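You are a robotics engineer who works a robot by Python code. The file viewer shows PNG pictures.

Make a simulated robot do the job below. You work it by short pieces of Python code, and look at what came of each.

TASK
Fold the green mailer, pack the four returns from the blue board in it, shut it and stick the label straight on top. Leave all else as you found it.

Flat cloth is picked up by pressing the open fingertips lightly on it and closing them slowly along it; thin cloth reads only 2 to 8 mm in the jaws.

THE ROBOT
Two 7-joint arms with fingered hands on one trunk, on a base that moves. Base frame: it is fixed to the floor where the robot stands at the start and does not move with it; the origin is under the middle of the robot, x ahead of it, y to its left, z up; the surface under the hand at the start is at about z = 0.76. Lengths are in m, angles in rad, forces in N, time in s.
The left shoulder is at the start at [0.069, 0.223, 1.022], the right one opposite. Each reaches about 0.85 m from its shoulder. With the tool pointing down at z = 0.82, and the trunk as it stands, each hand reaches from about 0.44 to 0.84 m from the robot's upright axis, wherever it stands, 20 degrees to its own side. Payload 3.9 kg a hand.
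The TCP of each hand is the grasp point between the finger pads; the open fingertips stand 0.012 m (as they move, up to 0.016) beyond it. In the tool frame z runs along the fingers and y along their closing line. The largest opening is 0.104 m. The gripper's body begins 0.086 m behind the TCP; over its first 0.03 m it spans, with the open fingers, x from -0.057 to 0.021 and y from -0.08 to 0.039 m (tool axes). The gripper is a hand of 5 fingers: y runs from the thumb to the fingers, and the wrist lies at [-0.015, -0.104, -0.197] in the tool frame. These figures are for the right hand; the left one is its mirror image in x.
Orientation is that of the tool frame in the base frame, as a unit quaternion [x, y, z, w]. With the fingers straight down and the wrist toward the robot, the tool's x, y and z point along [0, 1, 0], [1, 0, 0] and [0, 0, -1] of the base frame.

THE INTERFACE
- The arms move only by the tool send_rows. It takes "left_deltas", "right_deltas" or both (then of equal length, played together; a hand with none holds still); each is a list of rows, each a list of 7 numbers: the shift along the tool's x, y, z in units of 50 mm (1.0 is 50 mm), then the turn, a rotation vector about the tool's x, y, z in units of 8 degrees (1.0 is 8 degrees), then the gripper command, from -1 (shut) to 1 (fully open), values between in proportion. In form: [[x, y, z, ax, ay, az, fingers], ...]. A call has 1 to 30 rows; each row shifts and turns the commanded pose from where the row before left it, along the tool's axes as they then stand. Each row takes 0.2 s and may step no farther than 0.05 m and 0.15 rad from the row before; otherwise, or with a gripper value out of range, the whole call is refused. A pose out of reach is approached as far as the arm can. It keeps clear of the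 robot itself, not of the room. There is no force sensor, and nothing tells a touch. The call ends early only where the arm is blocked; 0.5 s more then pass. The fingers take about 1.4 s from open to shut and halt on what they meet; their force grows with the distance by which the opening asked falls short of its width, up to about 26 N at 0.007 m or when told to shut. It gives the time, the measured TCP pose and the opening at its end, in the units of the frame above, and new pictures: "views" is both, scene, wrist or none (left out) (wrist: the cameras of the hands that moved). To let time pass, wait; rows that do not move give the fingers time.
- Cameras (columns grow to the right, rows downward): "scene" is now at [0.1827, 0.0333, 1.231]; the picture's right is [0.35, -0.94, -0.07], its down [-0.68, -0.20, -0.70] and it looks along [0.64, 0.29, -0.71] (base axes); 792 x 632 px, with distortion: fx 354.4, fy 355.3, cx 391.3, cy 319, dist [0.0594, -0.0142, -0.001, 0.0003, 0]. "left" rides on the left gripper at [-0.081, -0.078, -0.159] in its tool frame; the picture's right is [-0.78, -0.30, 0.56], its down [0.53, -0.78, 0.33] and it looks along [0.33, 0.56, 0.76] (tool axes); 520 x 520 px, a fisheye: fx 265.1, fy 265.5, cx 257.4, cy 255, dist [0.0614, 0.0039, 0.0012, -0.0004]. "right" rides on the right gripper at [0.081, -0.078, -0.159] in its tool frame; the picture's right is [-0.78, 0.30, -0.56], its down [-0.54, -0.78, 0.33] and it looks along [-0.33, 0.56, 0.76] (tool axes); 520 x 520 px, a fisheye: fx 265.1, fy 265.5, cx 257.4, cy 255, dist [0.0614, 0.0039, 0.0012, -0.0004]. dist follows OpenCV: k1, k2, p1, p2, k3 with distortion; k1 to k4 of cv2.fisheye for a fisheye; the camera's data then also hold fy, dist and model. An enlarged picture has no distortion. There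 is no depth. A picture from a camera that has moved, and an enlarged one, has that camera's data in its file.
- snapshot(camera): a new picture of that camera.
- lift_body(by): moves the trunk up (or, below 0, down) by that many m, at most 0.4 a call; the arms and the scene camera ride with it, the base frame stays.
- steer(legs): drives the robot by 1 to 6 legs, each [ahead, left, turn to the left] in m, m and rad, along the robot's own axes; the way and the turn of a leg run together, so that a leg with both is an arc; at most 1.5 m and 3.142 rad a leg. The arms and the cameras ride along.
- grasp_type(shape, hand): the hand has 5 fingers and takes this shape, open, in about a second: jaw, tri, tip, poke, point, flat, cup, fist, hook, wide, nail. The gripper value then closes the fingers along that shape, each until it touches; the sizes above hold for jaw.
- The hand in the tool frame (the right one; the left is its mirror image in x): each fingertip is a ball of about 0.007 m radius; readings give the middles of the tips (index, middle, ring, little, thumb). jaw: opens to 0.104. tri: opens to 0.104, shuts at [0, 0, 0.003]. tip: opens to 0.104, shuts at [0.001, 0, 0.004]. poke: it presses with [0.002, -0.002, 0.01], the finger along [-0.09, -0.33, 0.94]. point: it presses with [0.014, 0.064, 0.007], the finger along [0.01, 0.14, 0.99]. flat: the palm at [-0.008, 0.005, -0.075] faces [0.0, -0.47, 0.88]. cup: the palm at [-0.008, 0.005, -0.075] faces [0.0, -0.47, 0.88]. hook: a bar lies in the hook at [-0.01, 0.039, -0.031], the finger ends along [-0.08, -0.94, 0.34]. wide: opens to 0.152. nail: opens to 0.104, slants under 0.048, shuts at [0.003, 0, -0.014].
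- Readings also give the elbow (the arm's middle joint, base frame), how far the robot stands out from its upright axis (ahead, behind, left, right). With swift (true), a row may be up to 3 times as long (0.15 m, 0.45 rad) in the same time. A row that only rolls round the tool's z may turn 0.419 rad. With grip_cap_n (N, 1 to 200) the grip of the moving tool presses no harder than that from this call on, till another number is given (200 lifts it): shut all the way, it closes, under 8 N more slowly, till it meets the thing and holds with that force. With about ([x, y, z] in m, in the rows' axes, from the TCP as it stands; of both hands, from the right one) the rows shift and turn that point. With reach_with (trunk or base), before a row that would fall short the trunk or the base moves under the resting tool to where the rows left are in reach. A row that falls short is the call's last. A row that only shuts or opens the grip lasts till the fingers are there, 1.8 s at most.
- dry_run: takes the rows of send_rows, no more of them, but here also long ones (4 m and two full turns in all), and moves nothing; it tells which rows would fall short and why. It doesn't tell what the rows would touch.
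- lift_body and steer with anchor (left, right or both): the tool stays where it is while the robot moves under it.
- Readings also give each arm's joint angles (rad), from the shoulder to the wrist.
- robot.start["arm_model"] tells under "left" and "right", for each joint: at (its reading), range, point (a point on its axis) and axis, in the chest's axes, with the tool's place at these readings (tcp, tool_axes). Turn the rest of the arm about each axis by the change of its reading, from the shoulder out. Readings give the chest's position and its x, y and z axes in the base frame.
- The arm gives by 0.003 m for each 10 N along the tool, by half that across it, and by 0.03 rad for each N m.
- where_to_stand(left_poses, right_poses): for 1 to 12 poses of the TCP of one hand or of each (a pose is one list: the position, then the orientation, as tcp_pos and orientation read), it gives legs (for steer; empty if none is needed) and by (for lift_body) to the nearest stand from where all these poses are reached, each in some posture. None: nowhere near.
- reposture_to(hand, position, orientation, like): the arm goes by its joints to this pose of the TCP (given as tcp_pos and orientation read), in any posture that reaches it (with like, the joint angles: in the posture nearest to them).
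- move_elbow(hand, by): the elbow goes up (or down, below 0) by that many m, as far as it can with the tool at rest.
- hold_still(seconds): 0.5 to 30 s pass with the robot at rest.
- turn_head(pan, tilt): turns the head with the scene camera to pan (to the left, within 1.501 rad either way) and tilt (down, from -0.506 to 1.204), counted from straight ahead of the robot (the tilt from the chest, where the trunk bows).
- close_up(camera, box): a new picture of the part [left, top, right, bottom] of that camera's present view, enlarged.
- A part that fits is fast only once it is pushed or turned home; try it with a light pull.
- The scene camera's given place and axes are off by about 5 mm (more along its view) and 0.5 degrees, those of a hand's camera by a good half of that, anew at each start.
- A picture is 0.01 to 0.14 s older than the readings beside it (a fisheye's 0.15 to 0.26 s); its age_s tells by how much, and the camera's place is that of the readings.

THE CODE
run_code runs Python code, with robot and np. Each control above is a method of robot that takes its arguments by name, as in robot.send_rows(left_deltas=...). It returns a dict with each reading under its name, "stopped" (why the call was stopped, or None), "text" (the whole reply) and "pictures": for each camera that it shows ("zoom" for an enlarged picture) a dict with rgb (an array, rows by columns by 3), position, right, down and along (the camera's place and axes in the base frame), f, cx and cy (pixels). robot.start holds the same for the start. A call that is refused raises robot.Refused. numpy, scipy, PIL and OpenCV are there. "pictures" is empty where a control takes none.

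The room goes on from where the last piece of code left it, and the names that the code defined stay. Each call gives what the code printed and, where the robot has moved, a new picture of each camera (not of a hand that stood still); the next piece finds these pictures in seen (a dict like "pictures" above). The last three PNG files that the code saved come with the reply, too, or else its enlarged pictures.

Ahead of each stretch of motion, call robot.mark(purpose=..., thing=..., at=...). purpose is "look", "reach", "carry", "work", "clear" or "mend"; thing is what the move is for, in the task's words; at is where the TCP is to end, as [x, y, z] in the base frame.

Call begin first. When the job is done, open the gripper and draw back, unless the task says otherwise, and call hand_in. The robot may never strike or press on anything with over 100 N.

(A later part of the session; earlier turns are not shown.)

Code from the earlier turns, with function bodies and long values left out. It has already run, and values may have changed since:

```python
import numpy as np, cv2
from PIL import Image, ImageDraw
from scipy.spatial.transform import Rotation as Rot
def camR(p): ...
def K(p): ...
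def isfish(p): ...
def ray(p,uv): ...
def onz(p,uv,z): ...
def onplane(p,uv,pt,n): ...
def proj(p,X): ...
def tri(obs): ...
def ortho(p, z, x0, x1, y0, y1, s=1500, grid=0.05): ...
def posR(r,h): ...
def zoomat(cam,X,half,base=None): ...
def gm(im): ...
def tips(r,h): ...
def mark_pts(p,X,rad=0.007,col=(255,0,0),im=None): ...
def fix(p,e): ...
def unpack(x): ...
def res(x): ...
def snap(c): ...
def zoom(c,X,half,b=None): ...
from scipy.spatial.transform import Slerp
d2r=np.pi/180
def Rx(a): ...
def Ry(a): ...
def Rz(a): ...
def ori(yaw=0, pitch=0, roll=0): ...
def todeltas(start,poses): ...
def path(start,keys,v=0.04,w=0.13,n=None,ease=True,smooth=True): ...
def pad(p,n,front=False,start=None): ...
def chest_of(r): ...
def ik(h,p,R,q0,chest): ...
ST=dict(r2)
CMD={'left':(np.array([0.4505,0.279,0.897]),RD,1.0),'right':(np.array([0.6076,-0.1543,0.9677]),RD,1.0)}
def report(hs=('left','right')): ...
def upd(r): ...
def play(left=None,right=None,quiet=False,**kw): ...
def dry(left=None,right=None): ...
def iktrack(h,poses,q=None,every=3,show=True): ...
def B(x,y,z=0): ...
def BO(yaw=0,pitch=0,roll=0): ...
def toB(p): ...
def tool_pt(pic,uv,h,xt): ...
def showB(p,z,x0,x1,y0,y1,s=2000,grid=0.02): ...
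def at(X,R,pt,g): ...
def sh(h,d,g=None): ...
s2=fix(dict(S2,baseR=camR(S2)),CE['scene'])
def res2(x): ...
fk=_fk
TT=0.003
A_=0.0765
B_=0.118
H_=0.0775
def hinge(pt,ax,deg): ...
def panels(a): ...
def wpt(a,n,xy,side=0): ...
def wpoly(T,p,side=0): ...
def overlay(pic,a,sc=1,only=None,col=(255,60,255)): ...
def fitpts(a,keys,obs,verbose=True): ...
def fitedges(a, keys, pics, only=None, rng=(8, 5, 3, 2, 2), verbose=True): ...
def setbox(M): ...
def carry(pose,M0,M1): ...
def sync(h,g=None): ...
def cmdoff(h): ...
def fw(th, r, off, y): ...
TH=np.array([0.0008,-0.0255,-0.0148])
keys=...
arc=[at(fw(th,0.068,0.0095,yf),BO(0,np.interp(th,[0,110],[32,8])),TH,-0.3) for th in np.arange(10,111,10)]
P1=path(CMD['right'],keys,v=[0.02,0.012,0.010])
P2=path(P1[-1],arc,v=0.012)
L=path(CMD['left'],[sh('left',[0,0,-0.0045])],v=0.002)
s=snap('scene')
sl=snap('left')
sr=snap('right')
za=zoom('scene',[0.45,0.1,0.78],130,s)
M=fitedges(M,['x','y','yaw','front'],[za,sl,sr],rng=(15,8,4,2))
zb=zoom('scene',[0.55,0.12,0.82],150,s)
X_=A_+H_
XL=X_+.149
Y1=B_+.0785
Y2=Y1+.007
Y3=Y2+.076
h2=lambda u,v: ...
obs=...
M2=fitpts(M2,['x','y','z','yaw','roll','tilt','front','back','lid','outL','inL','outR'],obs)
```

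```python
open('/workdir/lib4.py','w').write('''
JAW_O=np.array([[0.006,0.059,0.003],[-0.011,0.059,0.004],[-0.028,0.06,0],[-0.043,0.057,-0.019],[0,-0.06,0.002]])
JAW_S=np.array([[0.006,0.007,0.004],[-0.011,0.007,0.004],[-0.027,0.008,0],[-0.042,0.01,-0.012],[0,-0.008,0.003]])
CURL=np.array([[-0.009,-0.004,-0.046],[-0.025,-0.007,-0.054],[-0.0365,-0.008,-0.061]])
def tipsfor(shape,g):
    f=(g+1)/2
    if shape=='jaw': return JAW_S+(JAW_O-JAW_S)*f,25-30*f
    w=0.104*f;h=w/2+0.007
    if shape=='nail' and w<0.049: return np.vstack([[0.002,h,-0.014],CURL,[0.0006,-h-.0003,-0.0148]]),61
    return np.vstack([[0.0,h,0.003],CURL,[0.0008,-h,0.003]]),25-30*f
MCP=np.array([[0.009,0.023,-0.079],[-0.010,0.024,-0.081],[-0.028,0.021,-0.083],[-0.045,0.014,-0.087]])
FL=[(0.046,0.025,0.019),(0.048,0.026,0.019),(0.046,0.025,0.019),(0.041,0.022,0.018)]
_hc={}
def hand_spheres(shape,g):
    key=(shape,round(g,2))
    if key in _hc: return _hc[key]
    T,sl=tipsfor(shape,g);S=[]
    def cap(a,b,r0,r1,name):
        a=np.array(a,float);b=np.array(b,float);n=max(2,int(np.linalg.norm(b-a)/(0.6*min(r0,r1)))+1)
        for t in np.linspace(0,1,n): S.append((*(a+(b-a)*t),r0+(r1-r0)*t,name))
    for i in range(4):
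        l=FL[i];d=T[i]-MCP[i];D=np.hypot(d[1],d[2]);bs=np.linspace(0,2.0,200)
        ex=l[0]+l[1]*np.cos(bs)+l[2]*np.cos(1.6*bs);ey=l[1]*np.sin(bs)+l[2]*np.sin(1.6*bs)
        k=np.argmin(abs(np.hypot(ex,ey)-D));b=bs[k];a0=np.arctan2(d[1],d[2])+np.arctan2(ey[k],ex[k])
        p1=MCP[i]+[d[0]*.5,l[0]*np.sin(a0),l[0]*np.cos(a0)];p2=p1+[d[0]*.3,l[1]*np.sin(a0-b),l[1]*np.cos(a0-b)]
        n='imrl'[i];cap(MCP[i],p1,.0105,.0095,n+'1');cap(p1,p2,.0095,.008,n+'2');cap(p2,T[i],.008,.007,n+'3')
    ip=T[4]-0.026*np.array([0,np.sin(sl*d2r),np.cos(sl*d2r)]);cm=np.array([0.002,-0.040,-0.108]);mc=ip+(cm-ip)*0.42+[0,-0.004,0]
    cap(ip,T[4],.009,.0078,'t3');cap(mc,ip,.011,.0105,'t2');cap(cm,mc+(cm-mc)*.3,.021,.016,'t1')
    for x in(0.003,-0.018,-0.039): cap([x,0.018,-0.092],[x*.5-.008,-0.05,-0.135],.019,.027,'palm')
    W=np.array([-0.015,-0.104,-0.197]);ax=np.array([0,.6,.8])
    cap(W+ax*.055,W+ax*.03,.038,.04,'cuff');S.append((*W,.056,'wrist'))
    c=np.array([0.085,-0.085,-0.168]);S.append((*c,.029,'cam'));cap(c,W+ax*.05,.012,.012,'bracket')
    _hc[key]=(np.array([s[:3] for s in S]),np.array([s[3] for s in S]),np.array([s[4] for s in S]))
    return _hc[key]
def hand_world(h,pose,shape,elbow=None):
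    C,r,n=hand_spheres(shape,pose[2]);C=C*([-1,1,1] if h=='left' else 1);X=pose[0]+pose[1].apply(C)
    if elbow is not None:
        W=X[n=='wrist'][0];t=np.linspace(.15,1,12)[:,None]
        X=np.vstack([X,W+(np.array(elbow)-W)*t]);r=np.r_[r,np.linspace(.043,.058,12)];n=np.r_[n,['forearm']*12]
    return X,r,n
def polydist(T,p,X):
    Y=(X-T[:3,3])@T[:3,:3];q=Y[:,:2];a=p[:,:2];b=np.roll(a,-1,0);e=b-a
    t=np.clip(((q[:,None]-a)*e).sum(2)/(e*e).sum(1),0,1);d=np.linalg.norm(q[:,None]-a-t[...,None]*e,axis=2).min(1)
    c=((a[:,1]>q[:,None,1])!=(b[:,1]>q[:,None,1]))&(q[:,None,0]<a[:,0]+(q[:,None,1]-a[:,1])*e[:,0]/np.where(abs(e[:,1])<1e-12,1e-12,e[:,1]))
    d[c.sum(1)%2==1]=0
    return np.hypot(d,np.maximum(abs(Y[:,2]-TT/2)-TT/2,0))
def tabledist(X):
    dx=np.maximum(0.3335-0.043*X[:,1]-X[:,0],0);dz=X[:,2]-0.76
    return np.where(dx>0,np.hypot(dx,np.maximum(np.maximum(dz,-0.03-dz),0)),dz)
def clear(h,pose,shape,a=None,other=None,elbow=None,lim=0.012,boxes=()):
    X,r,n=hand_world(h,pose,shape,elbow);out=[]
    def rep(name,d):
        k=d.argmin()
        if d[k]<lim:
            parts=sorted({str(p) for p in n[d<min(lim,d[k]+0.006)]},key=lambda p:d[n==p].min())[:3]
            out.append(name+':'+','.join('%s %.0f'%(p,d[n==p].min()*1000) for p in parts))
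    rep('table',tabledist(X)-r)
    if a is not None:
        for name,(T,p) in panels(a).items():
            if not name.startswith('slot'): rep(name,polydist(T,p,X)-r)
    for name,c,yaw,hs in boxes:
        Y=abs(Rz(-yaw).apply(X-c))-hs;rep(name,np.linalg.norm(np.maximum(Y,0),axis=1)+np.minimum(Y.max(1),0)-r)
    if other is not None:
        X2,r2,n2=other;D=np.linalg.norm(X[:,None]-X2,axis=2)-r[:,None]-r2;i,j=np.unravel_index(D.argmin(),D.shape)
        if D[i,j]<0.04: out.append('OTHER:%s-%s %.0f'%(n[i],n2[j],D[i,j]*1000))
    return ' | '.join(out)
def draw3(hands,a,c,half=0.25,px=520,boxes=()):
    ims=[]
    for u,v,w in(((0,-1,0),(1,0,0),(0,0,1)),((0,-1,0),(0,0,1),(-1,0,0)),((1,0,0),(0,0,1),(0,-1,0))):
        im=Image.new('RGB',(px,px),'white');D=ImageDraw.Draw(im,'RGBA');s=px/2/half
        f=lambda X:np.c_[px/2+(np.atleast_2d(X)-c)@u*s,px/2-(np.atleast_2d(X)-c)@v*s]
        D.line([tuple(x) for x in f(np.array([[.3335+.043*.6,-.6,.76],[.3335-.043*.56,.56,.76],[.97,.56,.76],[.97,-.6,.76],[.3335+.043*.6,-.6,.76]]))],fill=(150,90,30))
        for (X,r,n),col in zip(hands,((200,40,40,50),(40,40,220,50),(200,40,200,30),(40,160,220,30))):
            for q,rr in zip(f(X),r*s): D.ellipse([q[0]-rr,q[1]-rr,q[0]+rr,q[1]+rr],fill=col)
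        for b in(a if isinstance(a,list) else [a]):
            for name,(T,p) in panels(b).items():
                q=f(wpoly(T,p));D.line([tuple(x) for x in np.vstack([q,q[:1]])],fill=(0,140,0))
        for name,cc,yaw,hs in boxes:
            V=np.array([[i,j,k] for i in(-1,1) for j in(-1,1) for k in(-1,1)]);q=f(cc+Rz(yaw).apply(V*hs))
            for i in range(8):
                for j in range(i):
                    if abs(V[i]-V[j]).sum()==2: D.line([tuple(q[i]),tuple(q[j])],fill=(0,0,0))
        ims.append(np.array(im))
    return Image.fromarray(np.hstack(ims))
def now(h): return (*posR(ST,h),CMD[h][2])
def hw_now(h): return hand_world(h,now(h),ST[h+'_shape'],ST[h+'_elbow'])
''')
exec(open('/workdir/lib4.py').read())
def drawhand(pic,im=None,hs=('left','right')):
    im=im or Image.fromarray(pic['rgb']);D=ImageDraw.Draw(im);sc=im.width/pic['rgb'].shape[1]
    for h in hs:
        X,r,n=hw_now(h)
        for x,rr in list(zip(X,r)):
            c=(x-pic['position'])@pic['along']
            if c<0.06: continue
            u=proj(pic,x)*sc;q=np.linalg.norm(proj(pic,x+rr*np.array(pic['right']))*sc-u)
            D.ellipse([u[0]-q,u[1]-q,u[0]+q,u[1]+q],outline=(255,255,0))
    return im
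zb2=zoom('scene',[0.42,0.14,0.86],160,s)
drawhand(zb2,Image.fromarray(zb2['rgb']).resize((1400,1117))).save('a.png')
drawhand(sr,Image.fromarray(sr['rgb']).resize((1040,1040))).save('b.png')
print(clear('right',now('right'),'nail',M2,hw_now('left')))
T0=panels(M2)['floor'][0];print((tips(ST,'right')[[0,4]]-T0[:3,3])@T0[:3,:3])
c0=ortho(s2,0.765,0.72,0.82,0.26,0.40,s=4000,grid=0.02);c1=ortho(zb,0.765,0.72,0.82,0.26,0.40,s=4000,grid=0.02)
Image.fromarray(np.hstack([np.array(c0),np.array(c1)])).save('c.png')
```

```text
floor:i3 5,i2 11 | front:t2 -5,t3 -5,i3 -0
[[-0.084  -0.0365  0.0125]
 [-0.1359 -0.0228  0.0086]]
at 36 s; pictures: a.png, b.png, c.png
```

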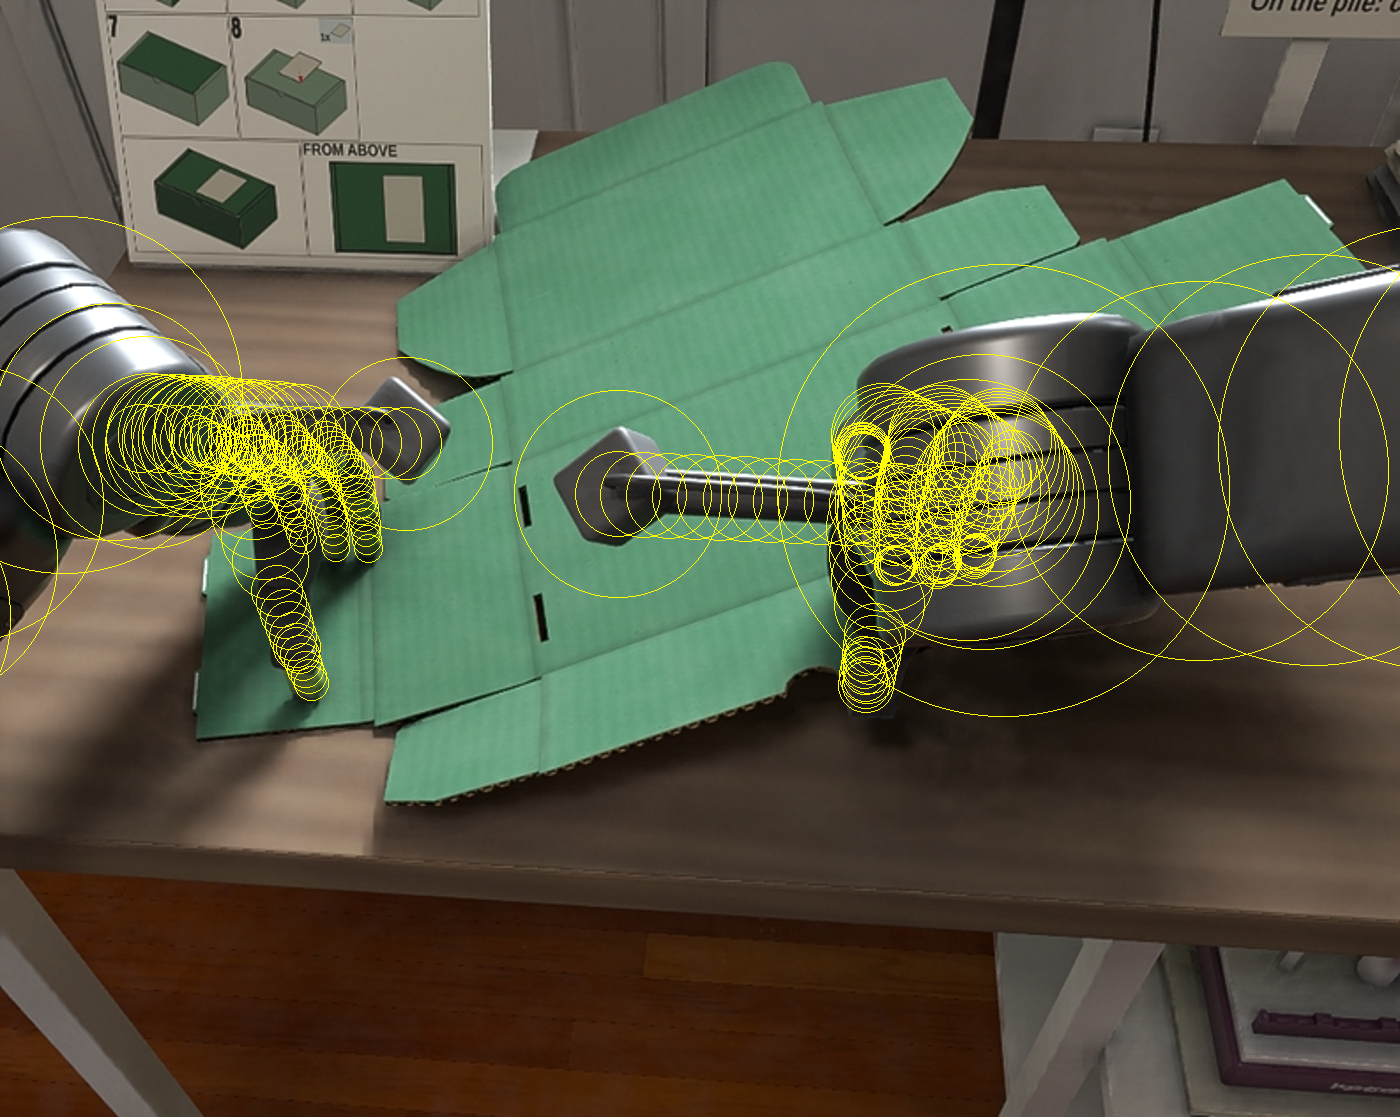

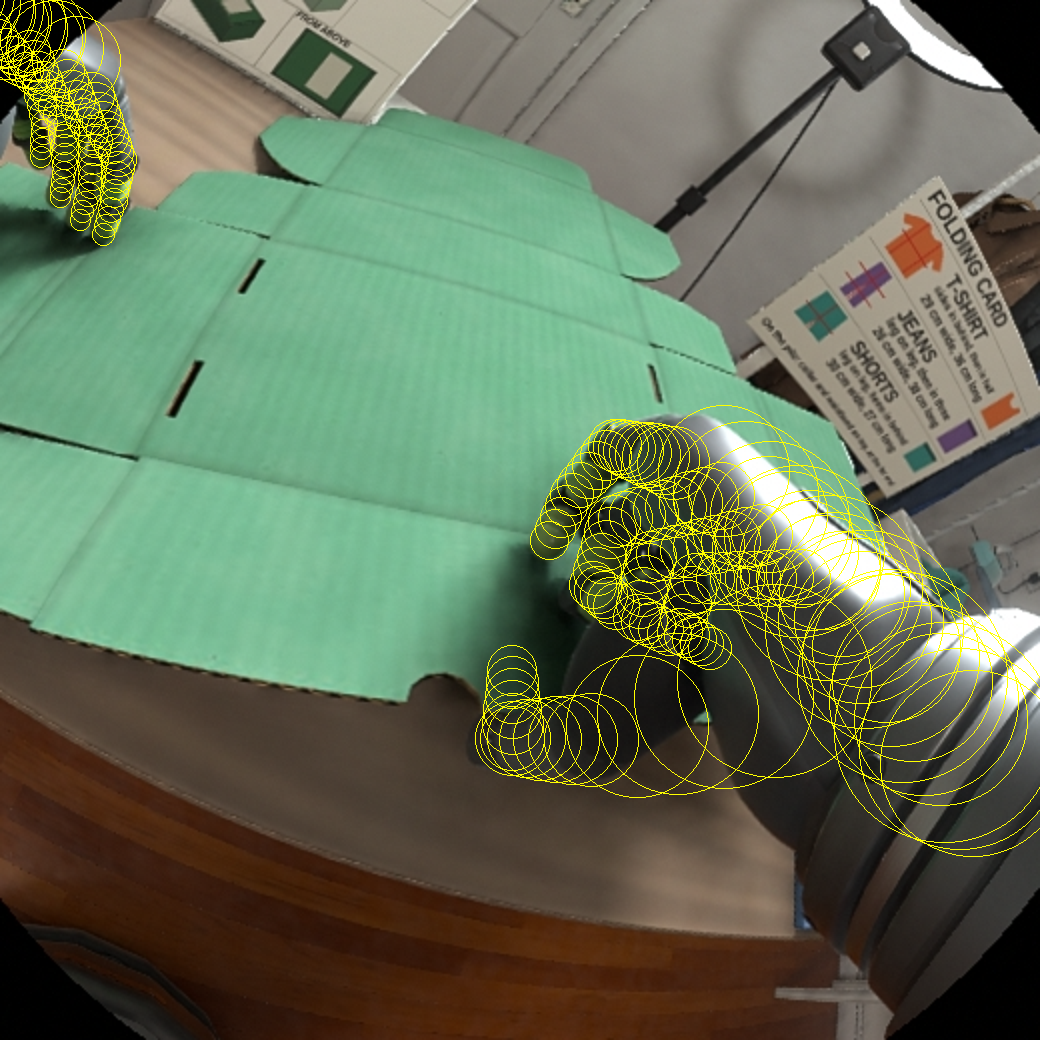

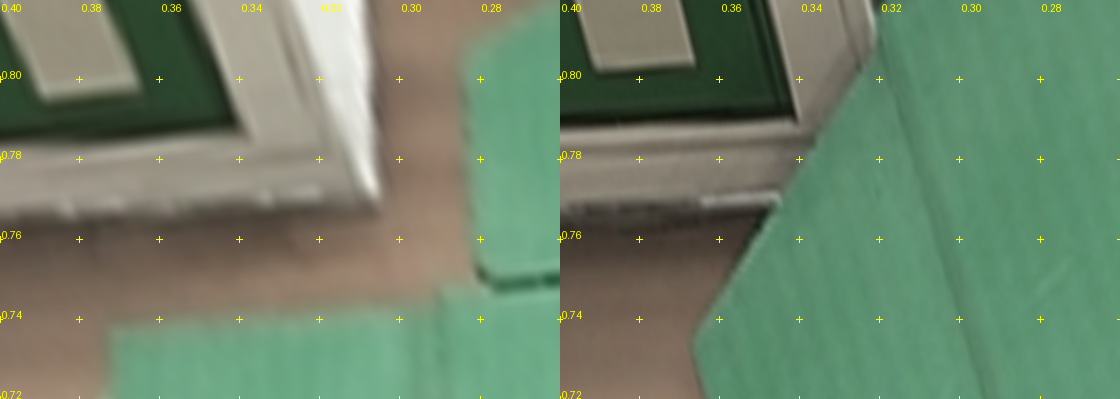

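```python
Ti=panels(M2)['inL'][0];pc=Ti@[0,Y2,0,1];yaw=np.arctan2(Ti[1,0],Ti[0,0])/d2r
c=pc[:3]-Rz(yaw).apply([0,Y2,0]);M=dict(x=c[0],y=c[1],yaw=yaw,front=15);print(M,Rot.from_matrix(Ti[:3,:3]).as_euler('xyz',True));setbox(M)
hp=B(0,0.2,0.0015);ax=Rz(yaw).apply([1,0,0])
def lowered(f):
    return hp+Rot.from_rotvec(-ax*16.8*(1-f)*d2r).apply(B(-0.139,-0.026,0.0095)-hp)
print(lowered(0),tips(ST,'right')[4])
R0=CMD['right'][1];R1=BO(0,18);sl_=Slerp([0,1],Rot.concatenate([R0,R1]))
keys=[at(lowered(f),sl_(f),TH,-0.3) for f in(0.25,0.5,0.75,1.0)]
Rr=path(CMD['right'],keys,v=0.012)
print(clear('right',Rr[-1],'nail',M))
# left hold candidates
for yw,pt,xy in((-90,0,(0.005,0.055)),(-70,0,(0.005,0.06)),(-90,0,(0.01,0.06))):
    Lh=(B(*xy,0.014),BO(yw,pt),0.4);ps=path(CMD['left'],[Lh]);q=iktrack('left',ps,every=99)[-1];el=fk('left',q,chest_of(ST))[2][3]
    for th in(15,60,90,110,130):
        pr=at(fw(th,0.066,0.0095,-0.045),BO(0,np.interp(th,[15,110],[18,8])),TH,-0.3);a=dict(M,front=th)
        print(yw,th,'R',clear('right',pr,'nail',a,hand_world('left',Lh,'jaw',el)),' L',clear('left',Lh,'jaw',a))
dry(ps,Rr)
```

```text
{'x': np.float64(0.520161454556955), 'y': np.float64(0.12140107366393713), 'yaw': np.float64(16.090718442363126), 'front': 15} [ 0.5348  0.815  16.0907]
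[0.3905 0.0694 0.8345] [0.3939 0.0723 0.8308]
table:t3 2,t2 4 | front:t3 -1,t2 3
0 [0.457 0.318 0.77 ] [ 1.07  0.65 -0.68  1.7   0.66 -1.45  0.59] err 0.000 0.000 elb [0.12 0.5  0.86]
11 [0.51  0.176 0.774] [ 1.4   0.24 -0.75  0.88  1.31 -1.4  -0.89] err 0.000 0.000 elb [0.21 0.38 0.91]
-90 15 R table:t3 2,t2 4 | front:t3 0  L table:m3 3,i3 4,t3 4 | floor:m3 0,i3 1,t3 1
-90 60 R front:t3 0  L table:m3 3,i3 4,t3 4 | floor:m3 0,i3 1,t3 1
-90 90 R front:t3 0  L table:m3 3,i3 4,t3 4 | floor:m3 0,i3 1,t3 1
-90 110 R front:t3 0 | OTHER:i3-i1 39  L table:m3 3,i3 4,t3 4 | floor:m3 0,i3 1,t3 1
-90 130 R front:t3 0 | OTHER:i3-m1 34  L table:m3 3,i3 4,t3 4 | floor:m3 0,i3 1,t3 1
0 [0.458 0.316 0.77 ] [ 1.07  0.65 -0.69  1.7   0.65 -1.45  0.6 ] err 0.000 0.000 elb [0.13 0.5  0.86]
8 [0.508 0.18  0.774] [ 1.31  0.33 -0.77  1.15  1.13 -1.3  -0.42] err 0.000 0.000 elb [0.2  0.4  0.89]
-70 15 R table:t3 2,t2 4 | front:t3 0  L table:m3 3,i3 4,t3 4 | floor:m3 0,i3 1,t3 1 | outL:t3 11
-70 60 R front:t3 0  L table:m3 3,i3 4,t3 4 | floor:m3 0,i3 1,t3 1 | outL:t3 11
-70 90 R front:t3 0  L table:m3 3,i3 4,t3 4 | floor:m3 0,i3 1,t3 1 | outL:t3 11
-70 110 R front:t3 0 | OTHER:cam-cam 28  L table:m3 3,i3 4,t3 4 | floor:m3 0,i3 1,t3 1 | outL:t3 11
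-70 130 R front:t3 0 | OTHER:cam-cam 18  L table:m3 3,i3 4,t3 4 | floor:m3 0,i3 1,t3 1 | front:t2 3 | earFL:t2 8 | outL:t3 11
0 [0.457 0.318 0.77 ] [ 1.07  0.65 -0.68  1.7   0.66 -1.45  0.59] err 0.000 0.000 elb [0.12 0.5  0.86]
11 [0.513 0.182 0.774] [ 1.4   0.24 -0.75  0.86  1.31 -1.41 -0.91] err 0.000 0.000 elb [0.22 0.38 0.91]
-90 15 R table:t3 2,t2 4 | front:t3 0  L table:m3 3,i3 4,t3 4 | floor:m3 0,i3 1,t3 1 | outL:t3 8
-90 60 R front:t3 0  L table:m3 3,i3 4,t3 4 | floor:m3 0,i3 1,t3 1 | outL:t3 8
-90 90 R front:t3 0  L table:m3 3,i3 4,t3 4 | floor:m3 0,i3 1,t3 1 | outL:t3 8
-90 110 R front:t3 0  L table:m3 3,i3 4,t3 4 | floor:m3 0,i3 1,t3 1 | outL:t3 8
-90 130 R front:t3 0 | OTHER:i3-m1 39  L table:m3 3,i3 4,t3 4 | floor:m3 0,i3 1,t3 1 | outL:t3 8
every row is in reach
left fingertips at the last pose, as now bent (base frame): [[0.522, 0.134, 0.77], [0.537, 0.14, 0.77], [0.552, 0.145, 0.775], [0.567, 0.148, 0.789], [0.501, 0.228, 0.771]]
right fingertips at the last pose, as now bent (base frame): [[0.441, 0.073, 0.785], [0.407, 0.051, 0.807], [0.406, 0.034, 0.814], [0.407, 0.022, 0.82], [0.393, 0.057, 0.77]]
at 36 s; pictures: scene
```

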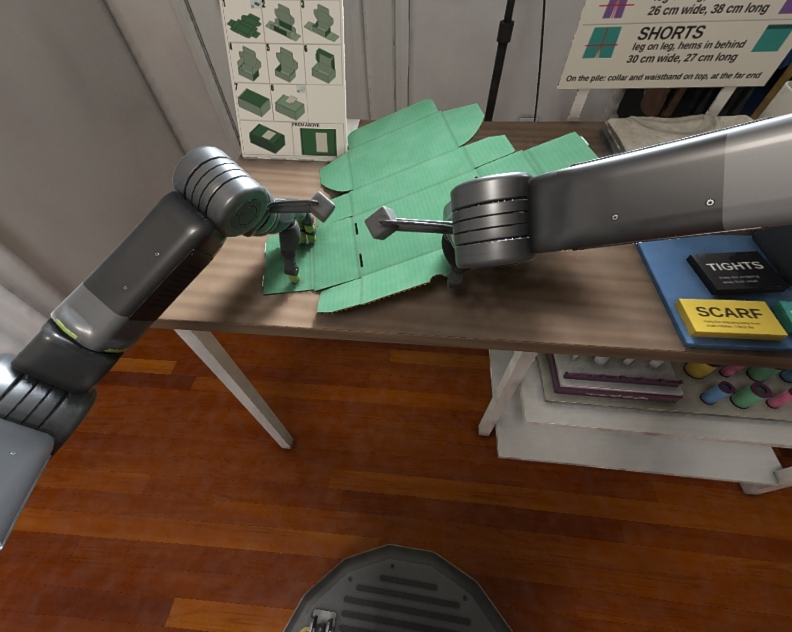

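```python
robot.mark(purpose='mend',thing='the green mailer',at=list(Rr[-1][0]))
play(None,Rr)
s=snap('scene');sr=snap('right');sl=snap('left');za=zoom('scene',[0.52,0.12,0.78],140,s)
M=fitedges(M,['x','y','yaw','front','roll','z'],[za,sl,sr],rng=(12,8,4,2));overlay(za,M,1.3).save('a.png');overlay(sr,M,2).save('b.png')
```

```text
right pos [0.4221 0.0662 0.7634] err mm [0.4 1.1 0.1] rot err deg [-0.2  0.1  0.3] w 0.0351 nail q [1.977, 0.405, -2.166, 1.892, -2.714, 0.942, -1.3] elbow [0.2115, -0.2436, 1.0782]
{'x': 0.5199, 'y': 0.1225, 'yaw': 16.1344, 'front': 7.1119, 'roll': -1.0289, 'z': 0.007} n 399 med mm 1.14
at 37 s; pictures: scene, right, a.png, b.png
```

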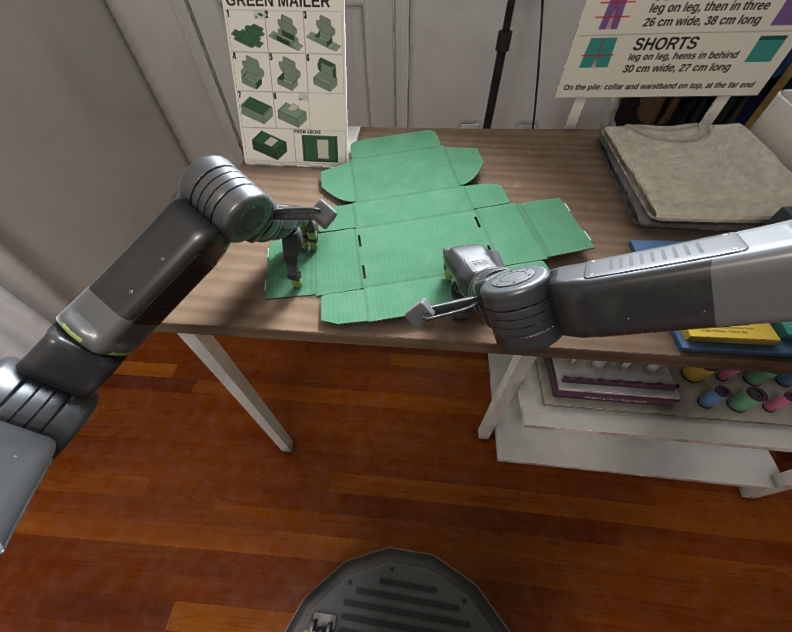

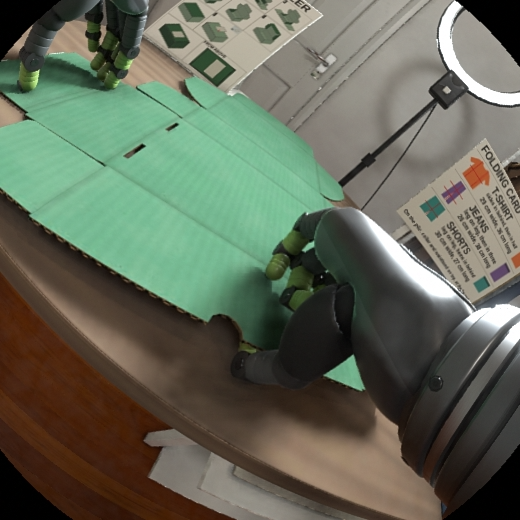

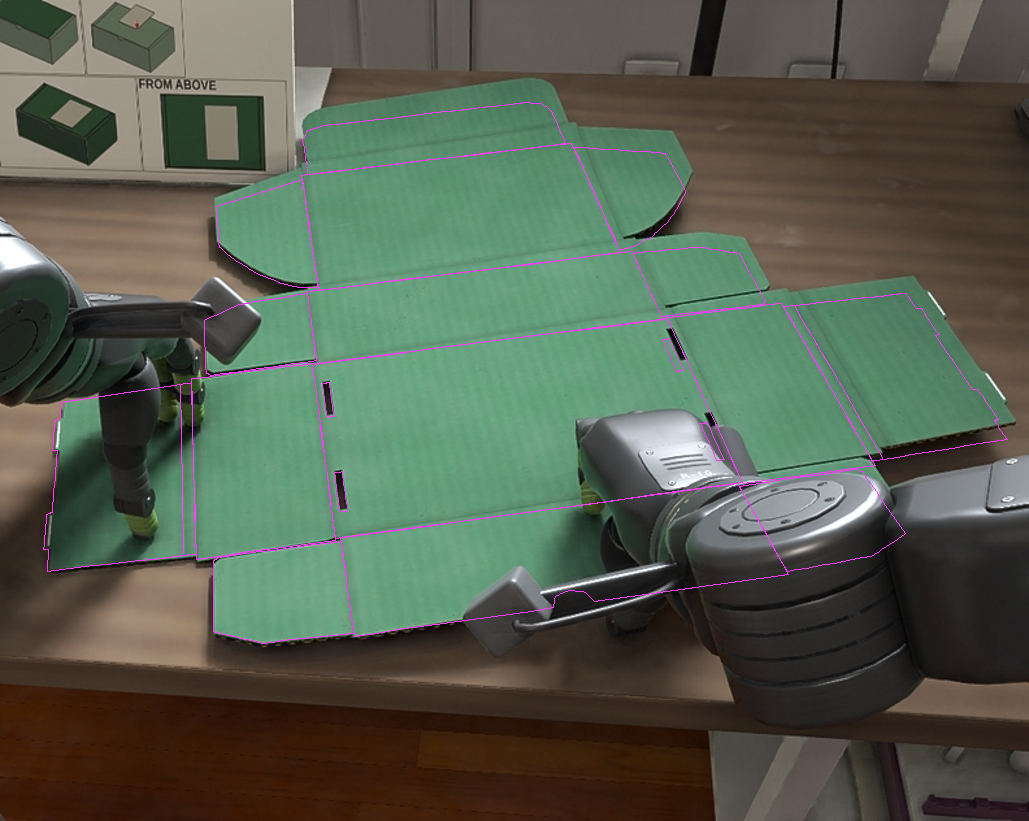

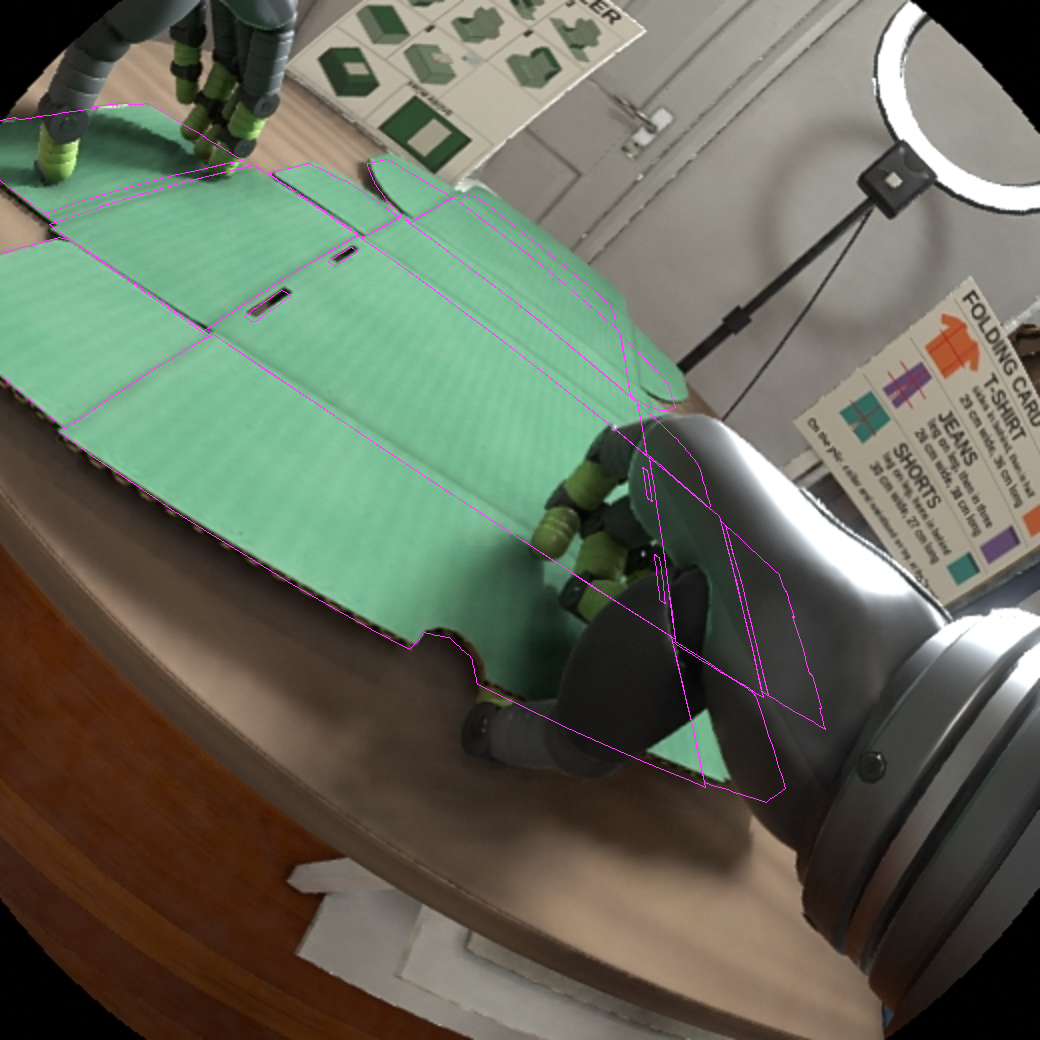

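```python
M=dict(x=0.520,y=0.1215,yaw=16.1,front=15);setbox(M)
Lh=(B(0.003,0.04,0.0088),BO(-90,0),0.4)
L=path(CMD['left'],[(CMD['left'][0]+[0.002,-0.008,0.03],Rz(-5)*CMD['left'][1],0.5),(B(0.0,0.08,0.05),BO(-80,0),0.4),(B(0.003,0.04,0.028),BO(-90,0),0.4),Lh],v=[0.015,0.035,0.02,0.006])
qs=iktrack('left',L,show=False)
for p,q in list(zip(L,qs))[::2]: print(clear('left',p,'jaw',M,hw_now('right'),fk('left',q,chest_of(ST))[2][3]))
robot.mark(purpose='reach',thing='floor of the green mailer',at=list(Lh[0]))
play(L)
s=snap('scene');sr=snap('right');sl=snap('left');za=zoom('scene',[0.52,0.12,0.78],140,s)
M=fitedges(M,['x','y','yaw','front','inL'],[za,sl,sr],rng=(12,8,4,2));overlay(za,M,1.3).save('a.png');overlay(sr,M,2).save('b.png');setbox(M)
print(toB(tips(ST,'left')),toB(tips(ST,'right')[[0,4]]))
```

```text
table:m3 7,i3 8,t3 8 | outL:i3 5,m3 11 | spL:i3 5,m3 6 | inL:m3 4,t3 5,i3 8






table:m3 5,i3 6,t3 6 | floor:m3 2,i3 3,t3 3
table:m3 -2,i3 -1,t3 -1 | floor:m3 -5,i3 -4,t3 -4
left pos [0.5123 0.1587 0.7752] err mm [ 0.5 -2.1  6.4] rot err deg [-0.  -0.8 -0.1] w 0.0725 jaw q [1.389, 0.206, -0.761, 0.86, 1.288, -1.374, -0.887] elbow [0.2156, 0.3646, 0.9169]
{'x': 0.52, 'y': 0.1212, 'yaw': 15.8625, 'front': 11.8768, 'inL': 2.4143} n 574 med mm 1.53
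[[-0.0027 -0.0051  0.0114]
 [ 0.0141 -0.0051  0.0125]
 [ 0.03   -0.0063  0.0157]
 [ 0.0462 -0.0071  0.0296]
 [ 0.0025  0.0827  0.0124]] [[-0.0918 -0.0258  0.0232]
 [-0.1404 -0.0264  0.0094]]
at 41 s; pictures: scene, left, a.png, b.png
```

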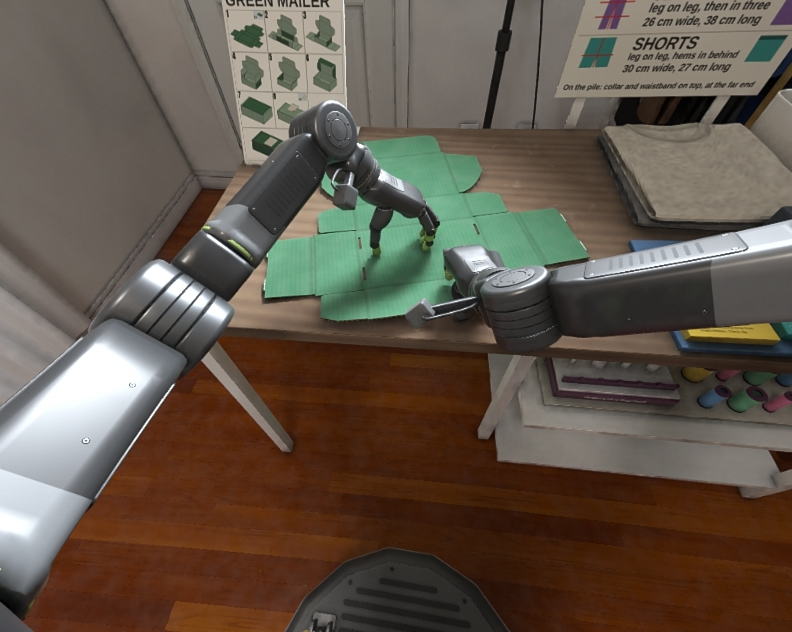

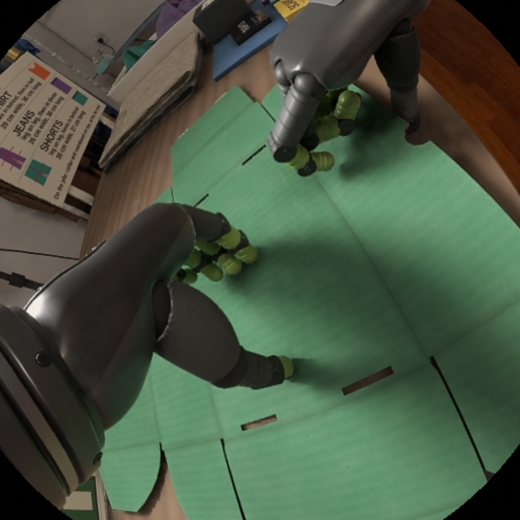

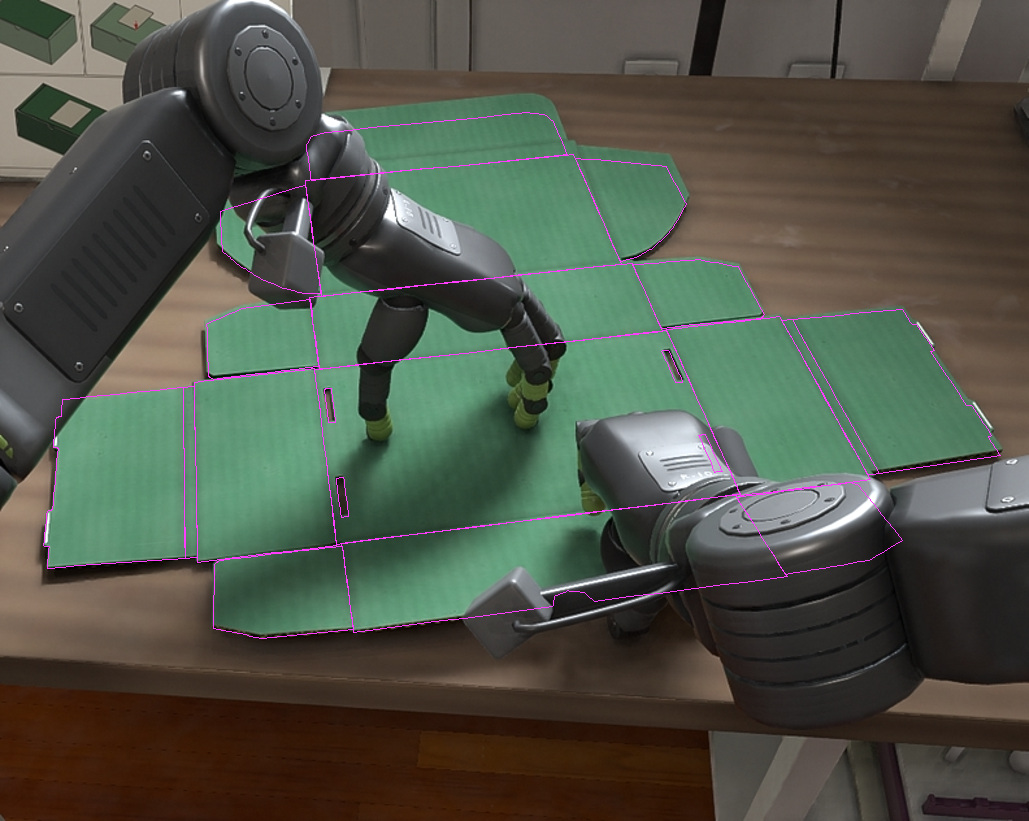

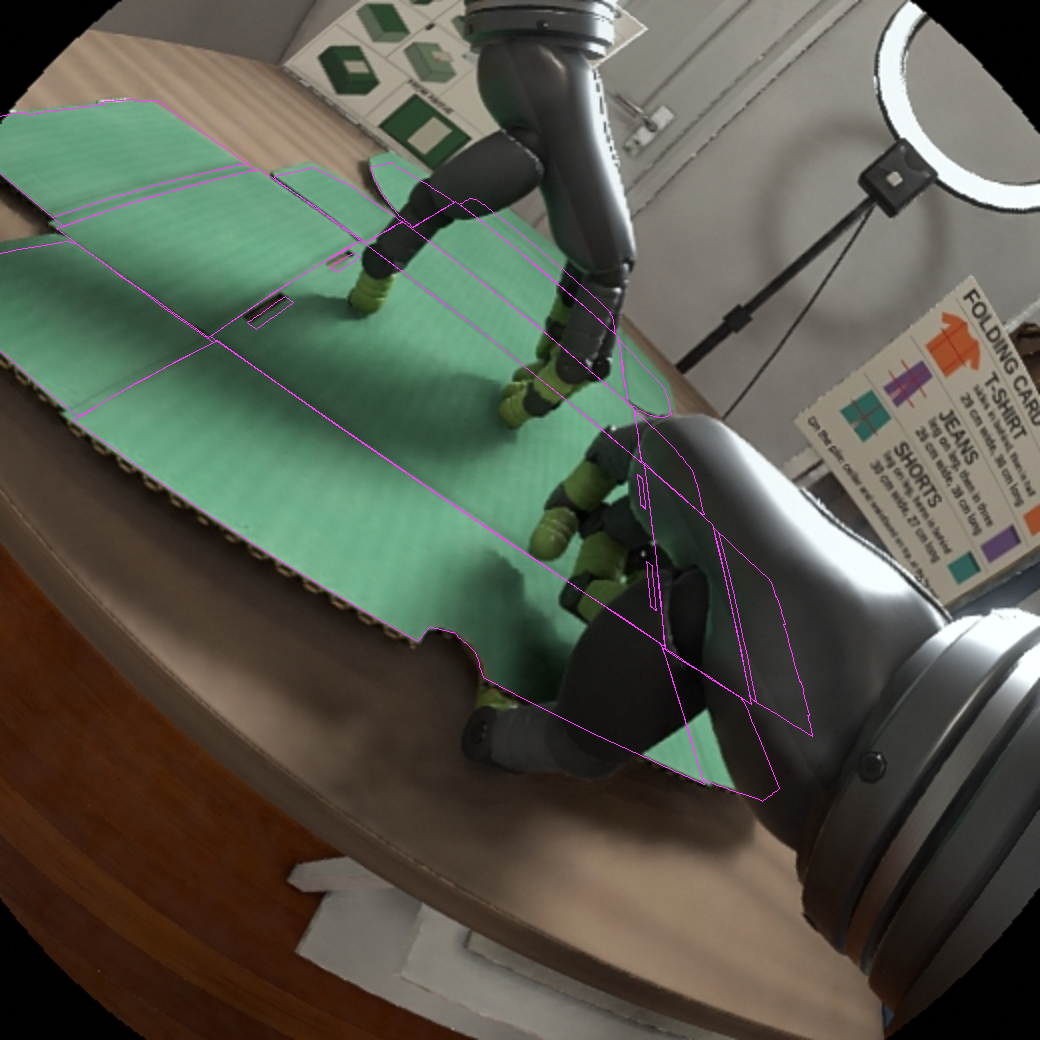

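```python
def fwkey(th,r=0.066): return at(fw(th,r,0.0095,np.interp(th,[15,70],[-0.027,-0.036])),BO(0,np.interp(th,[15,110],[18,6])),TH,-0.3)
Rr=path(CMD['right'],[fwkey(t) for t in(25,35,45,55,65)],v=0.012)
robot.mark(purpose='work',thing='front wall of the green mailer',at=list(fwkey(115)[0]))
play(None,Rr);report(['left']);print(ST['right_fingertips'][4])
def look3(c=None,half=130):
    global s,sl,sr,za
    s=snap('scene');sr=snap('right');sl=snap('left');za=zoom('scene',B(0,0,0.03) if c is None else c,half,s)
look3();M['front']=62;M['inL']=4
M=fitedges(M,['x','y','yaw','front','inL'],[za,sl,sr],rng=(12,8,4,2));overlay(za,M,1.3).save('a.png');overlay(sl,M,2).save('b.png')
```

```text
right pos [0.4493 0.0639 0.807 ] err mm [ 1.3  0.5 -1. ] rot err deg [ 0.3 -0.5 -0.1] w 0.0354 nail q [2.149, 0.365, -2.185, 1.777, -2.342, 0.787, -1.508] elbow [0.2054, -0.2329, 1.1239]
left pos [0.5136 0.1584 0.7755] err mm [ 1.8 -2.4  6.7] rot err deg [-0.2 -0.8  0.3] w 0.0733 jaw q [1.395, 0.213, -0.757, 0.88, 1.288, -1.375, -0.871] elbow [0.2159, 0.3688, 0.916]
[0.0043, -0.0266, -0.0145]
{'x': 0.5283, 'y': 0.1213, 'yaw': 17.8319, 'front': 58.9533, 'inL': 2.4024} n 573 med mm 1.14
at 43 s; pictures: scene, right, a.png, b.png
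```

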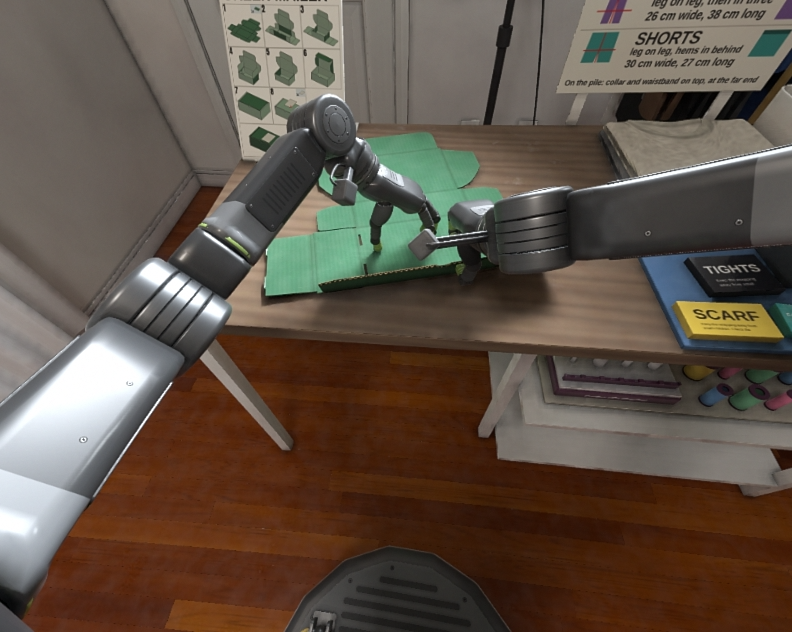

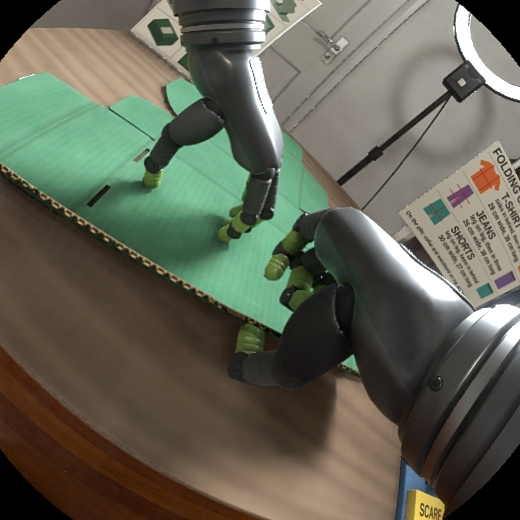

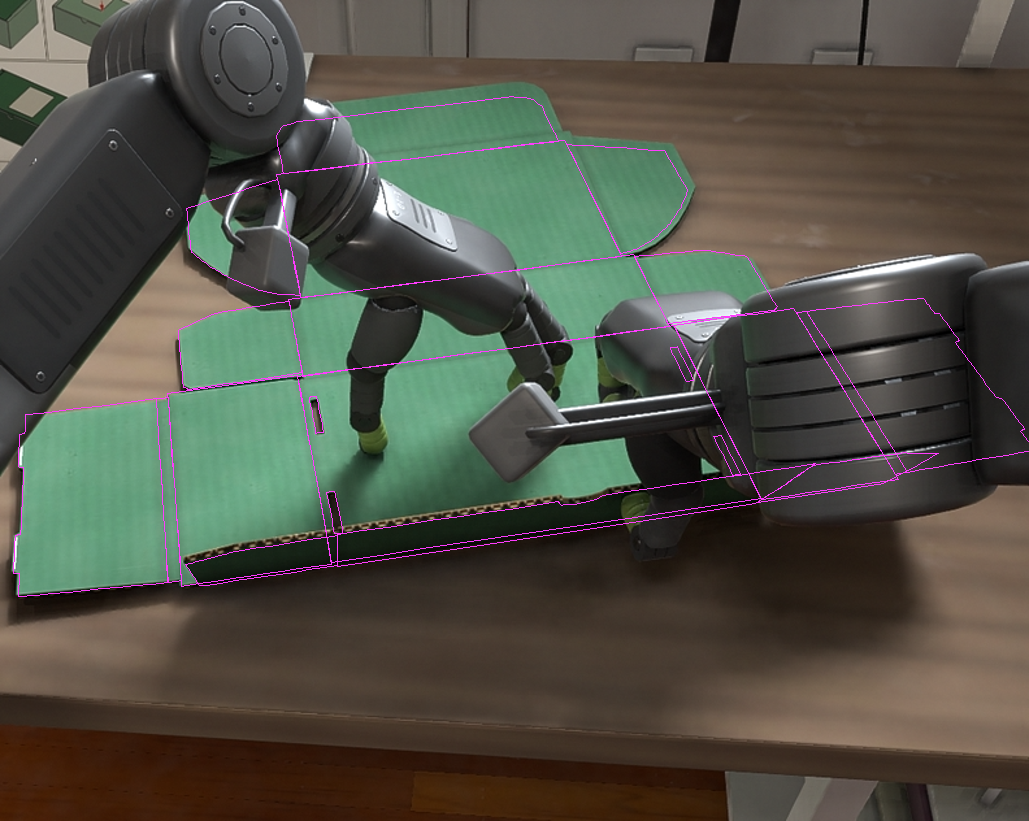

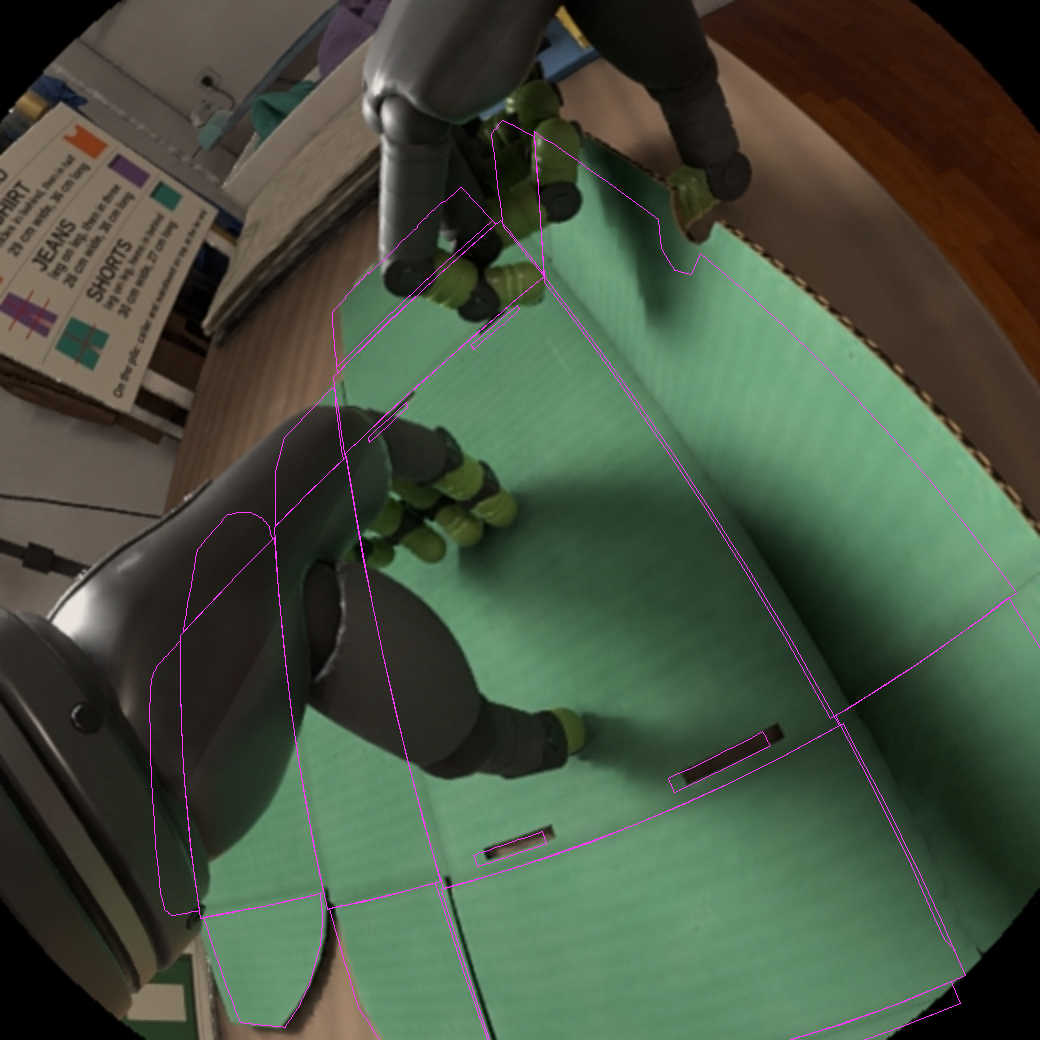

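```python
e1=zoom('left',B(-0.06,0.06,0.02),130,sl);e2=zoom('right',B(-0.09,0.06,0.03),130,sr)
Image.fromarray(e1['rgb']).resize((1040,1040),Image.BICUBIC).save('a.png');Image.fromarray(e2['rgb']).resize((1040,1040),Image.BICUBIC).save('b.png')
e3=zoom('left',B(0.27,0.15,0.0),70,sl);Image.fromarray(e3['rgb']).resize((800,800),Image.BICUBIC).save('c.png')
print(ST['left_fingertips'],robot.snapshot(camera='left')['text'])
```

```text
[[-0.0057, 0.0432, 0.0039], [0.0111, 0.045, 0.004], [0.027, 0.0445, 0.0], [0.0434, 0.0454, -0.0136], [-0.0002, -0.0432, 0.0032]] taken
at 43 s; pictures: a.png, b.png, c.png
```

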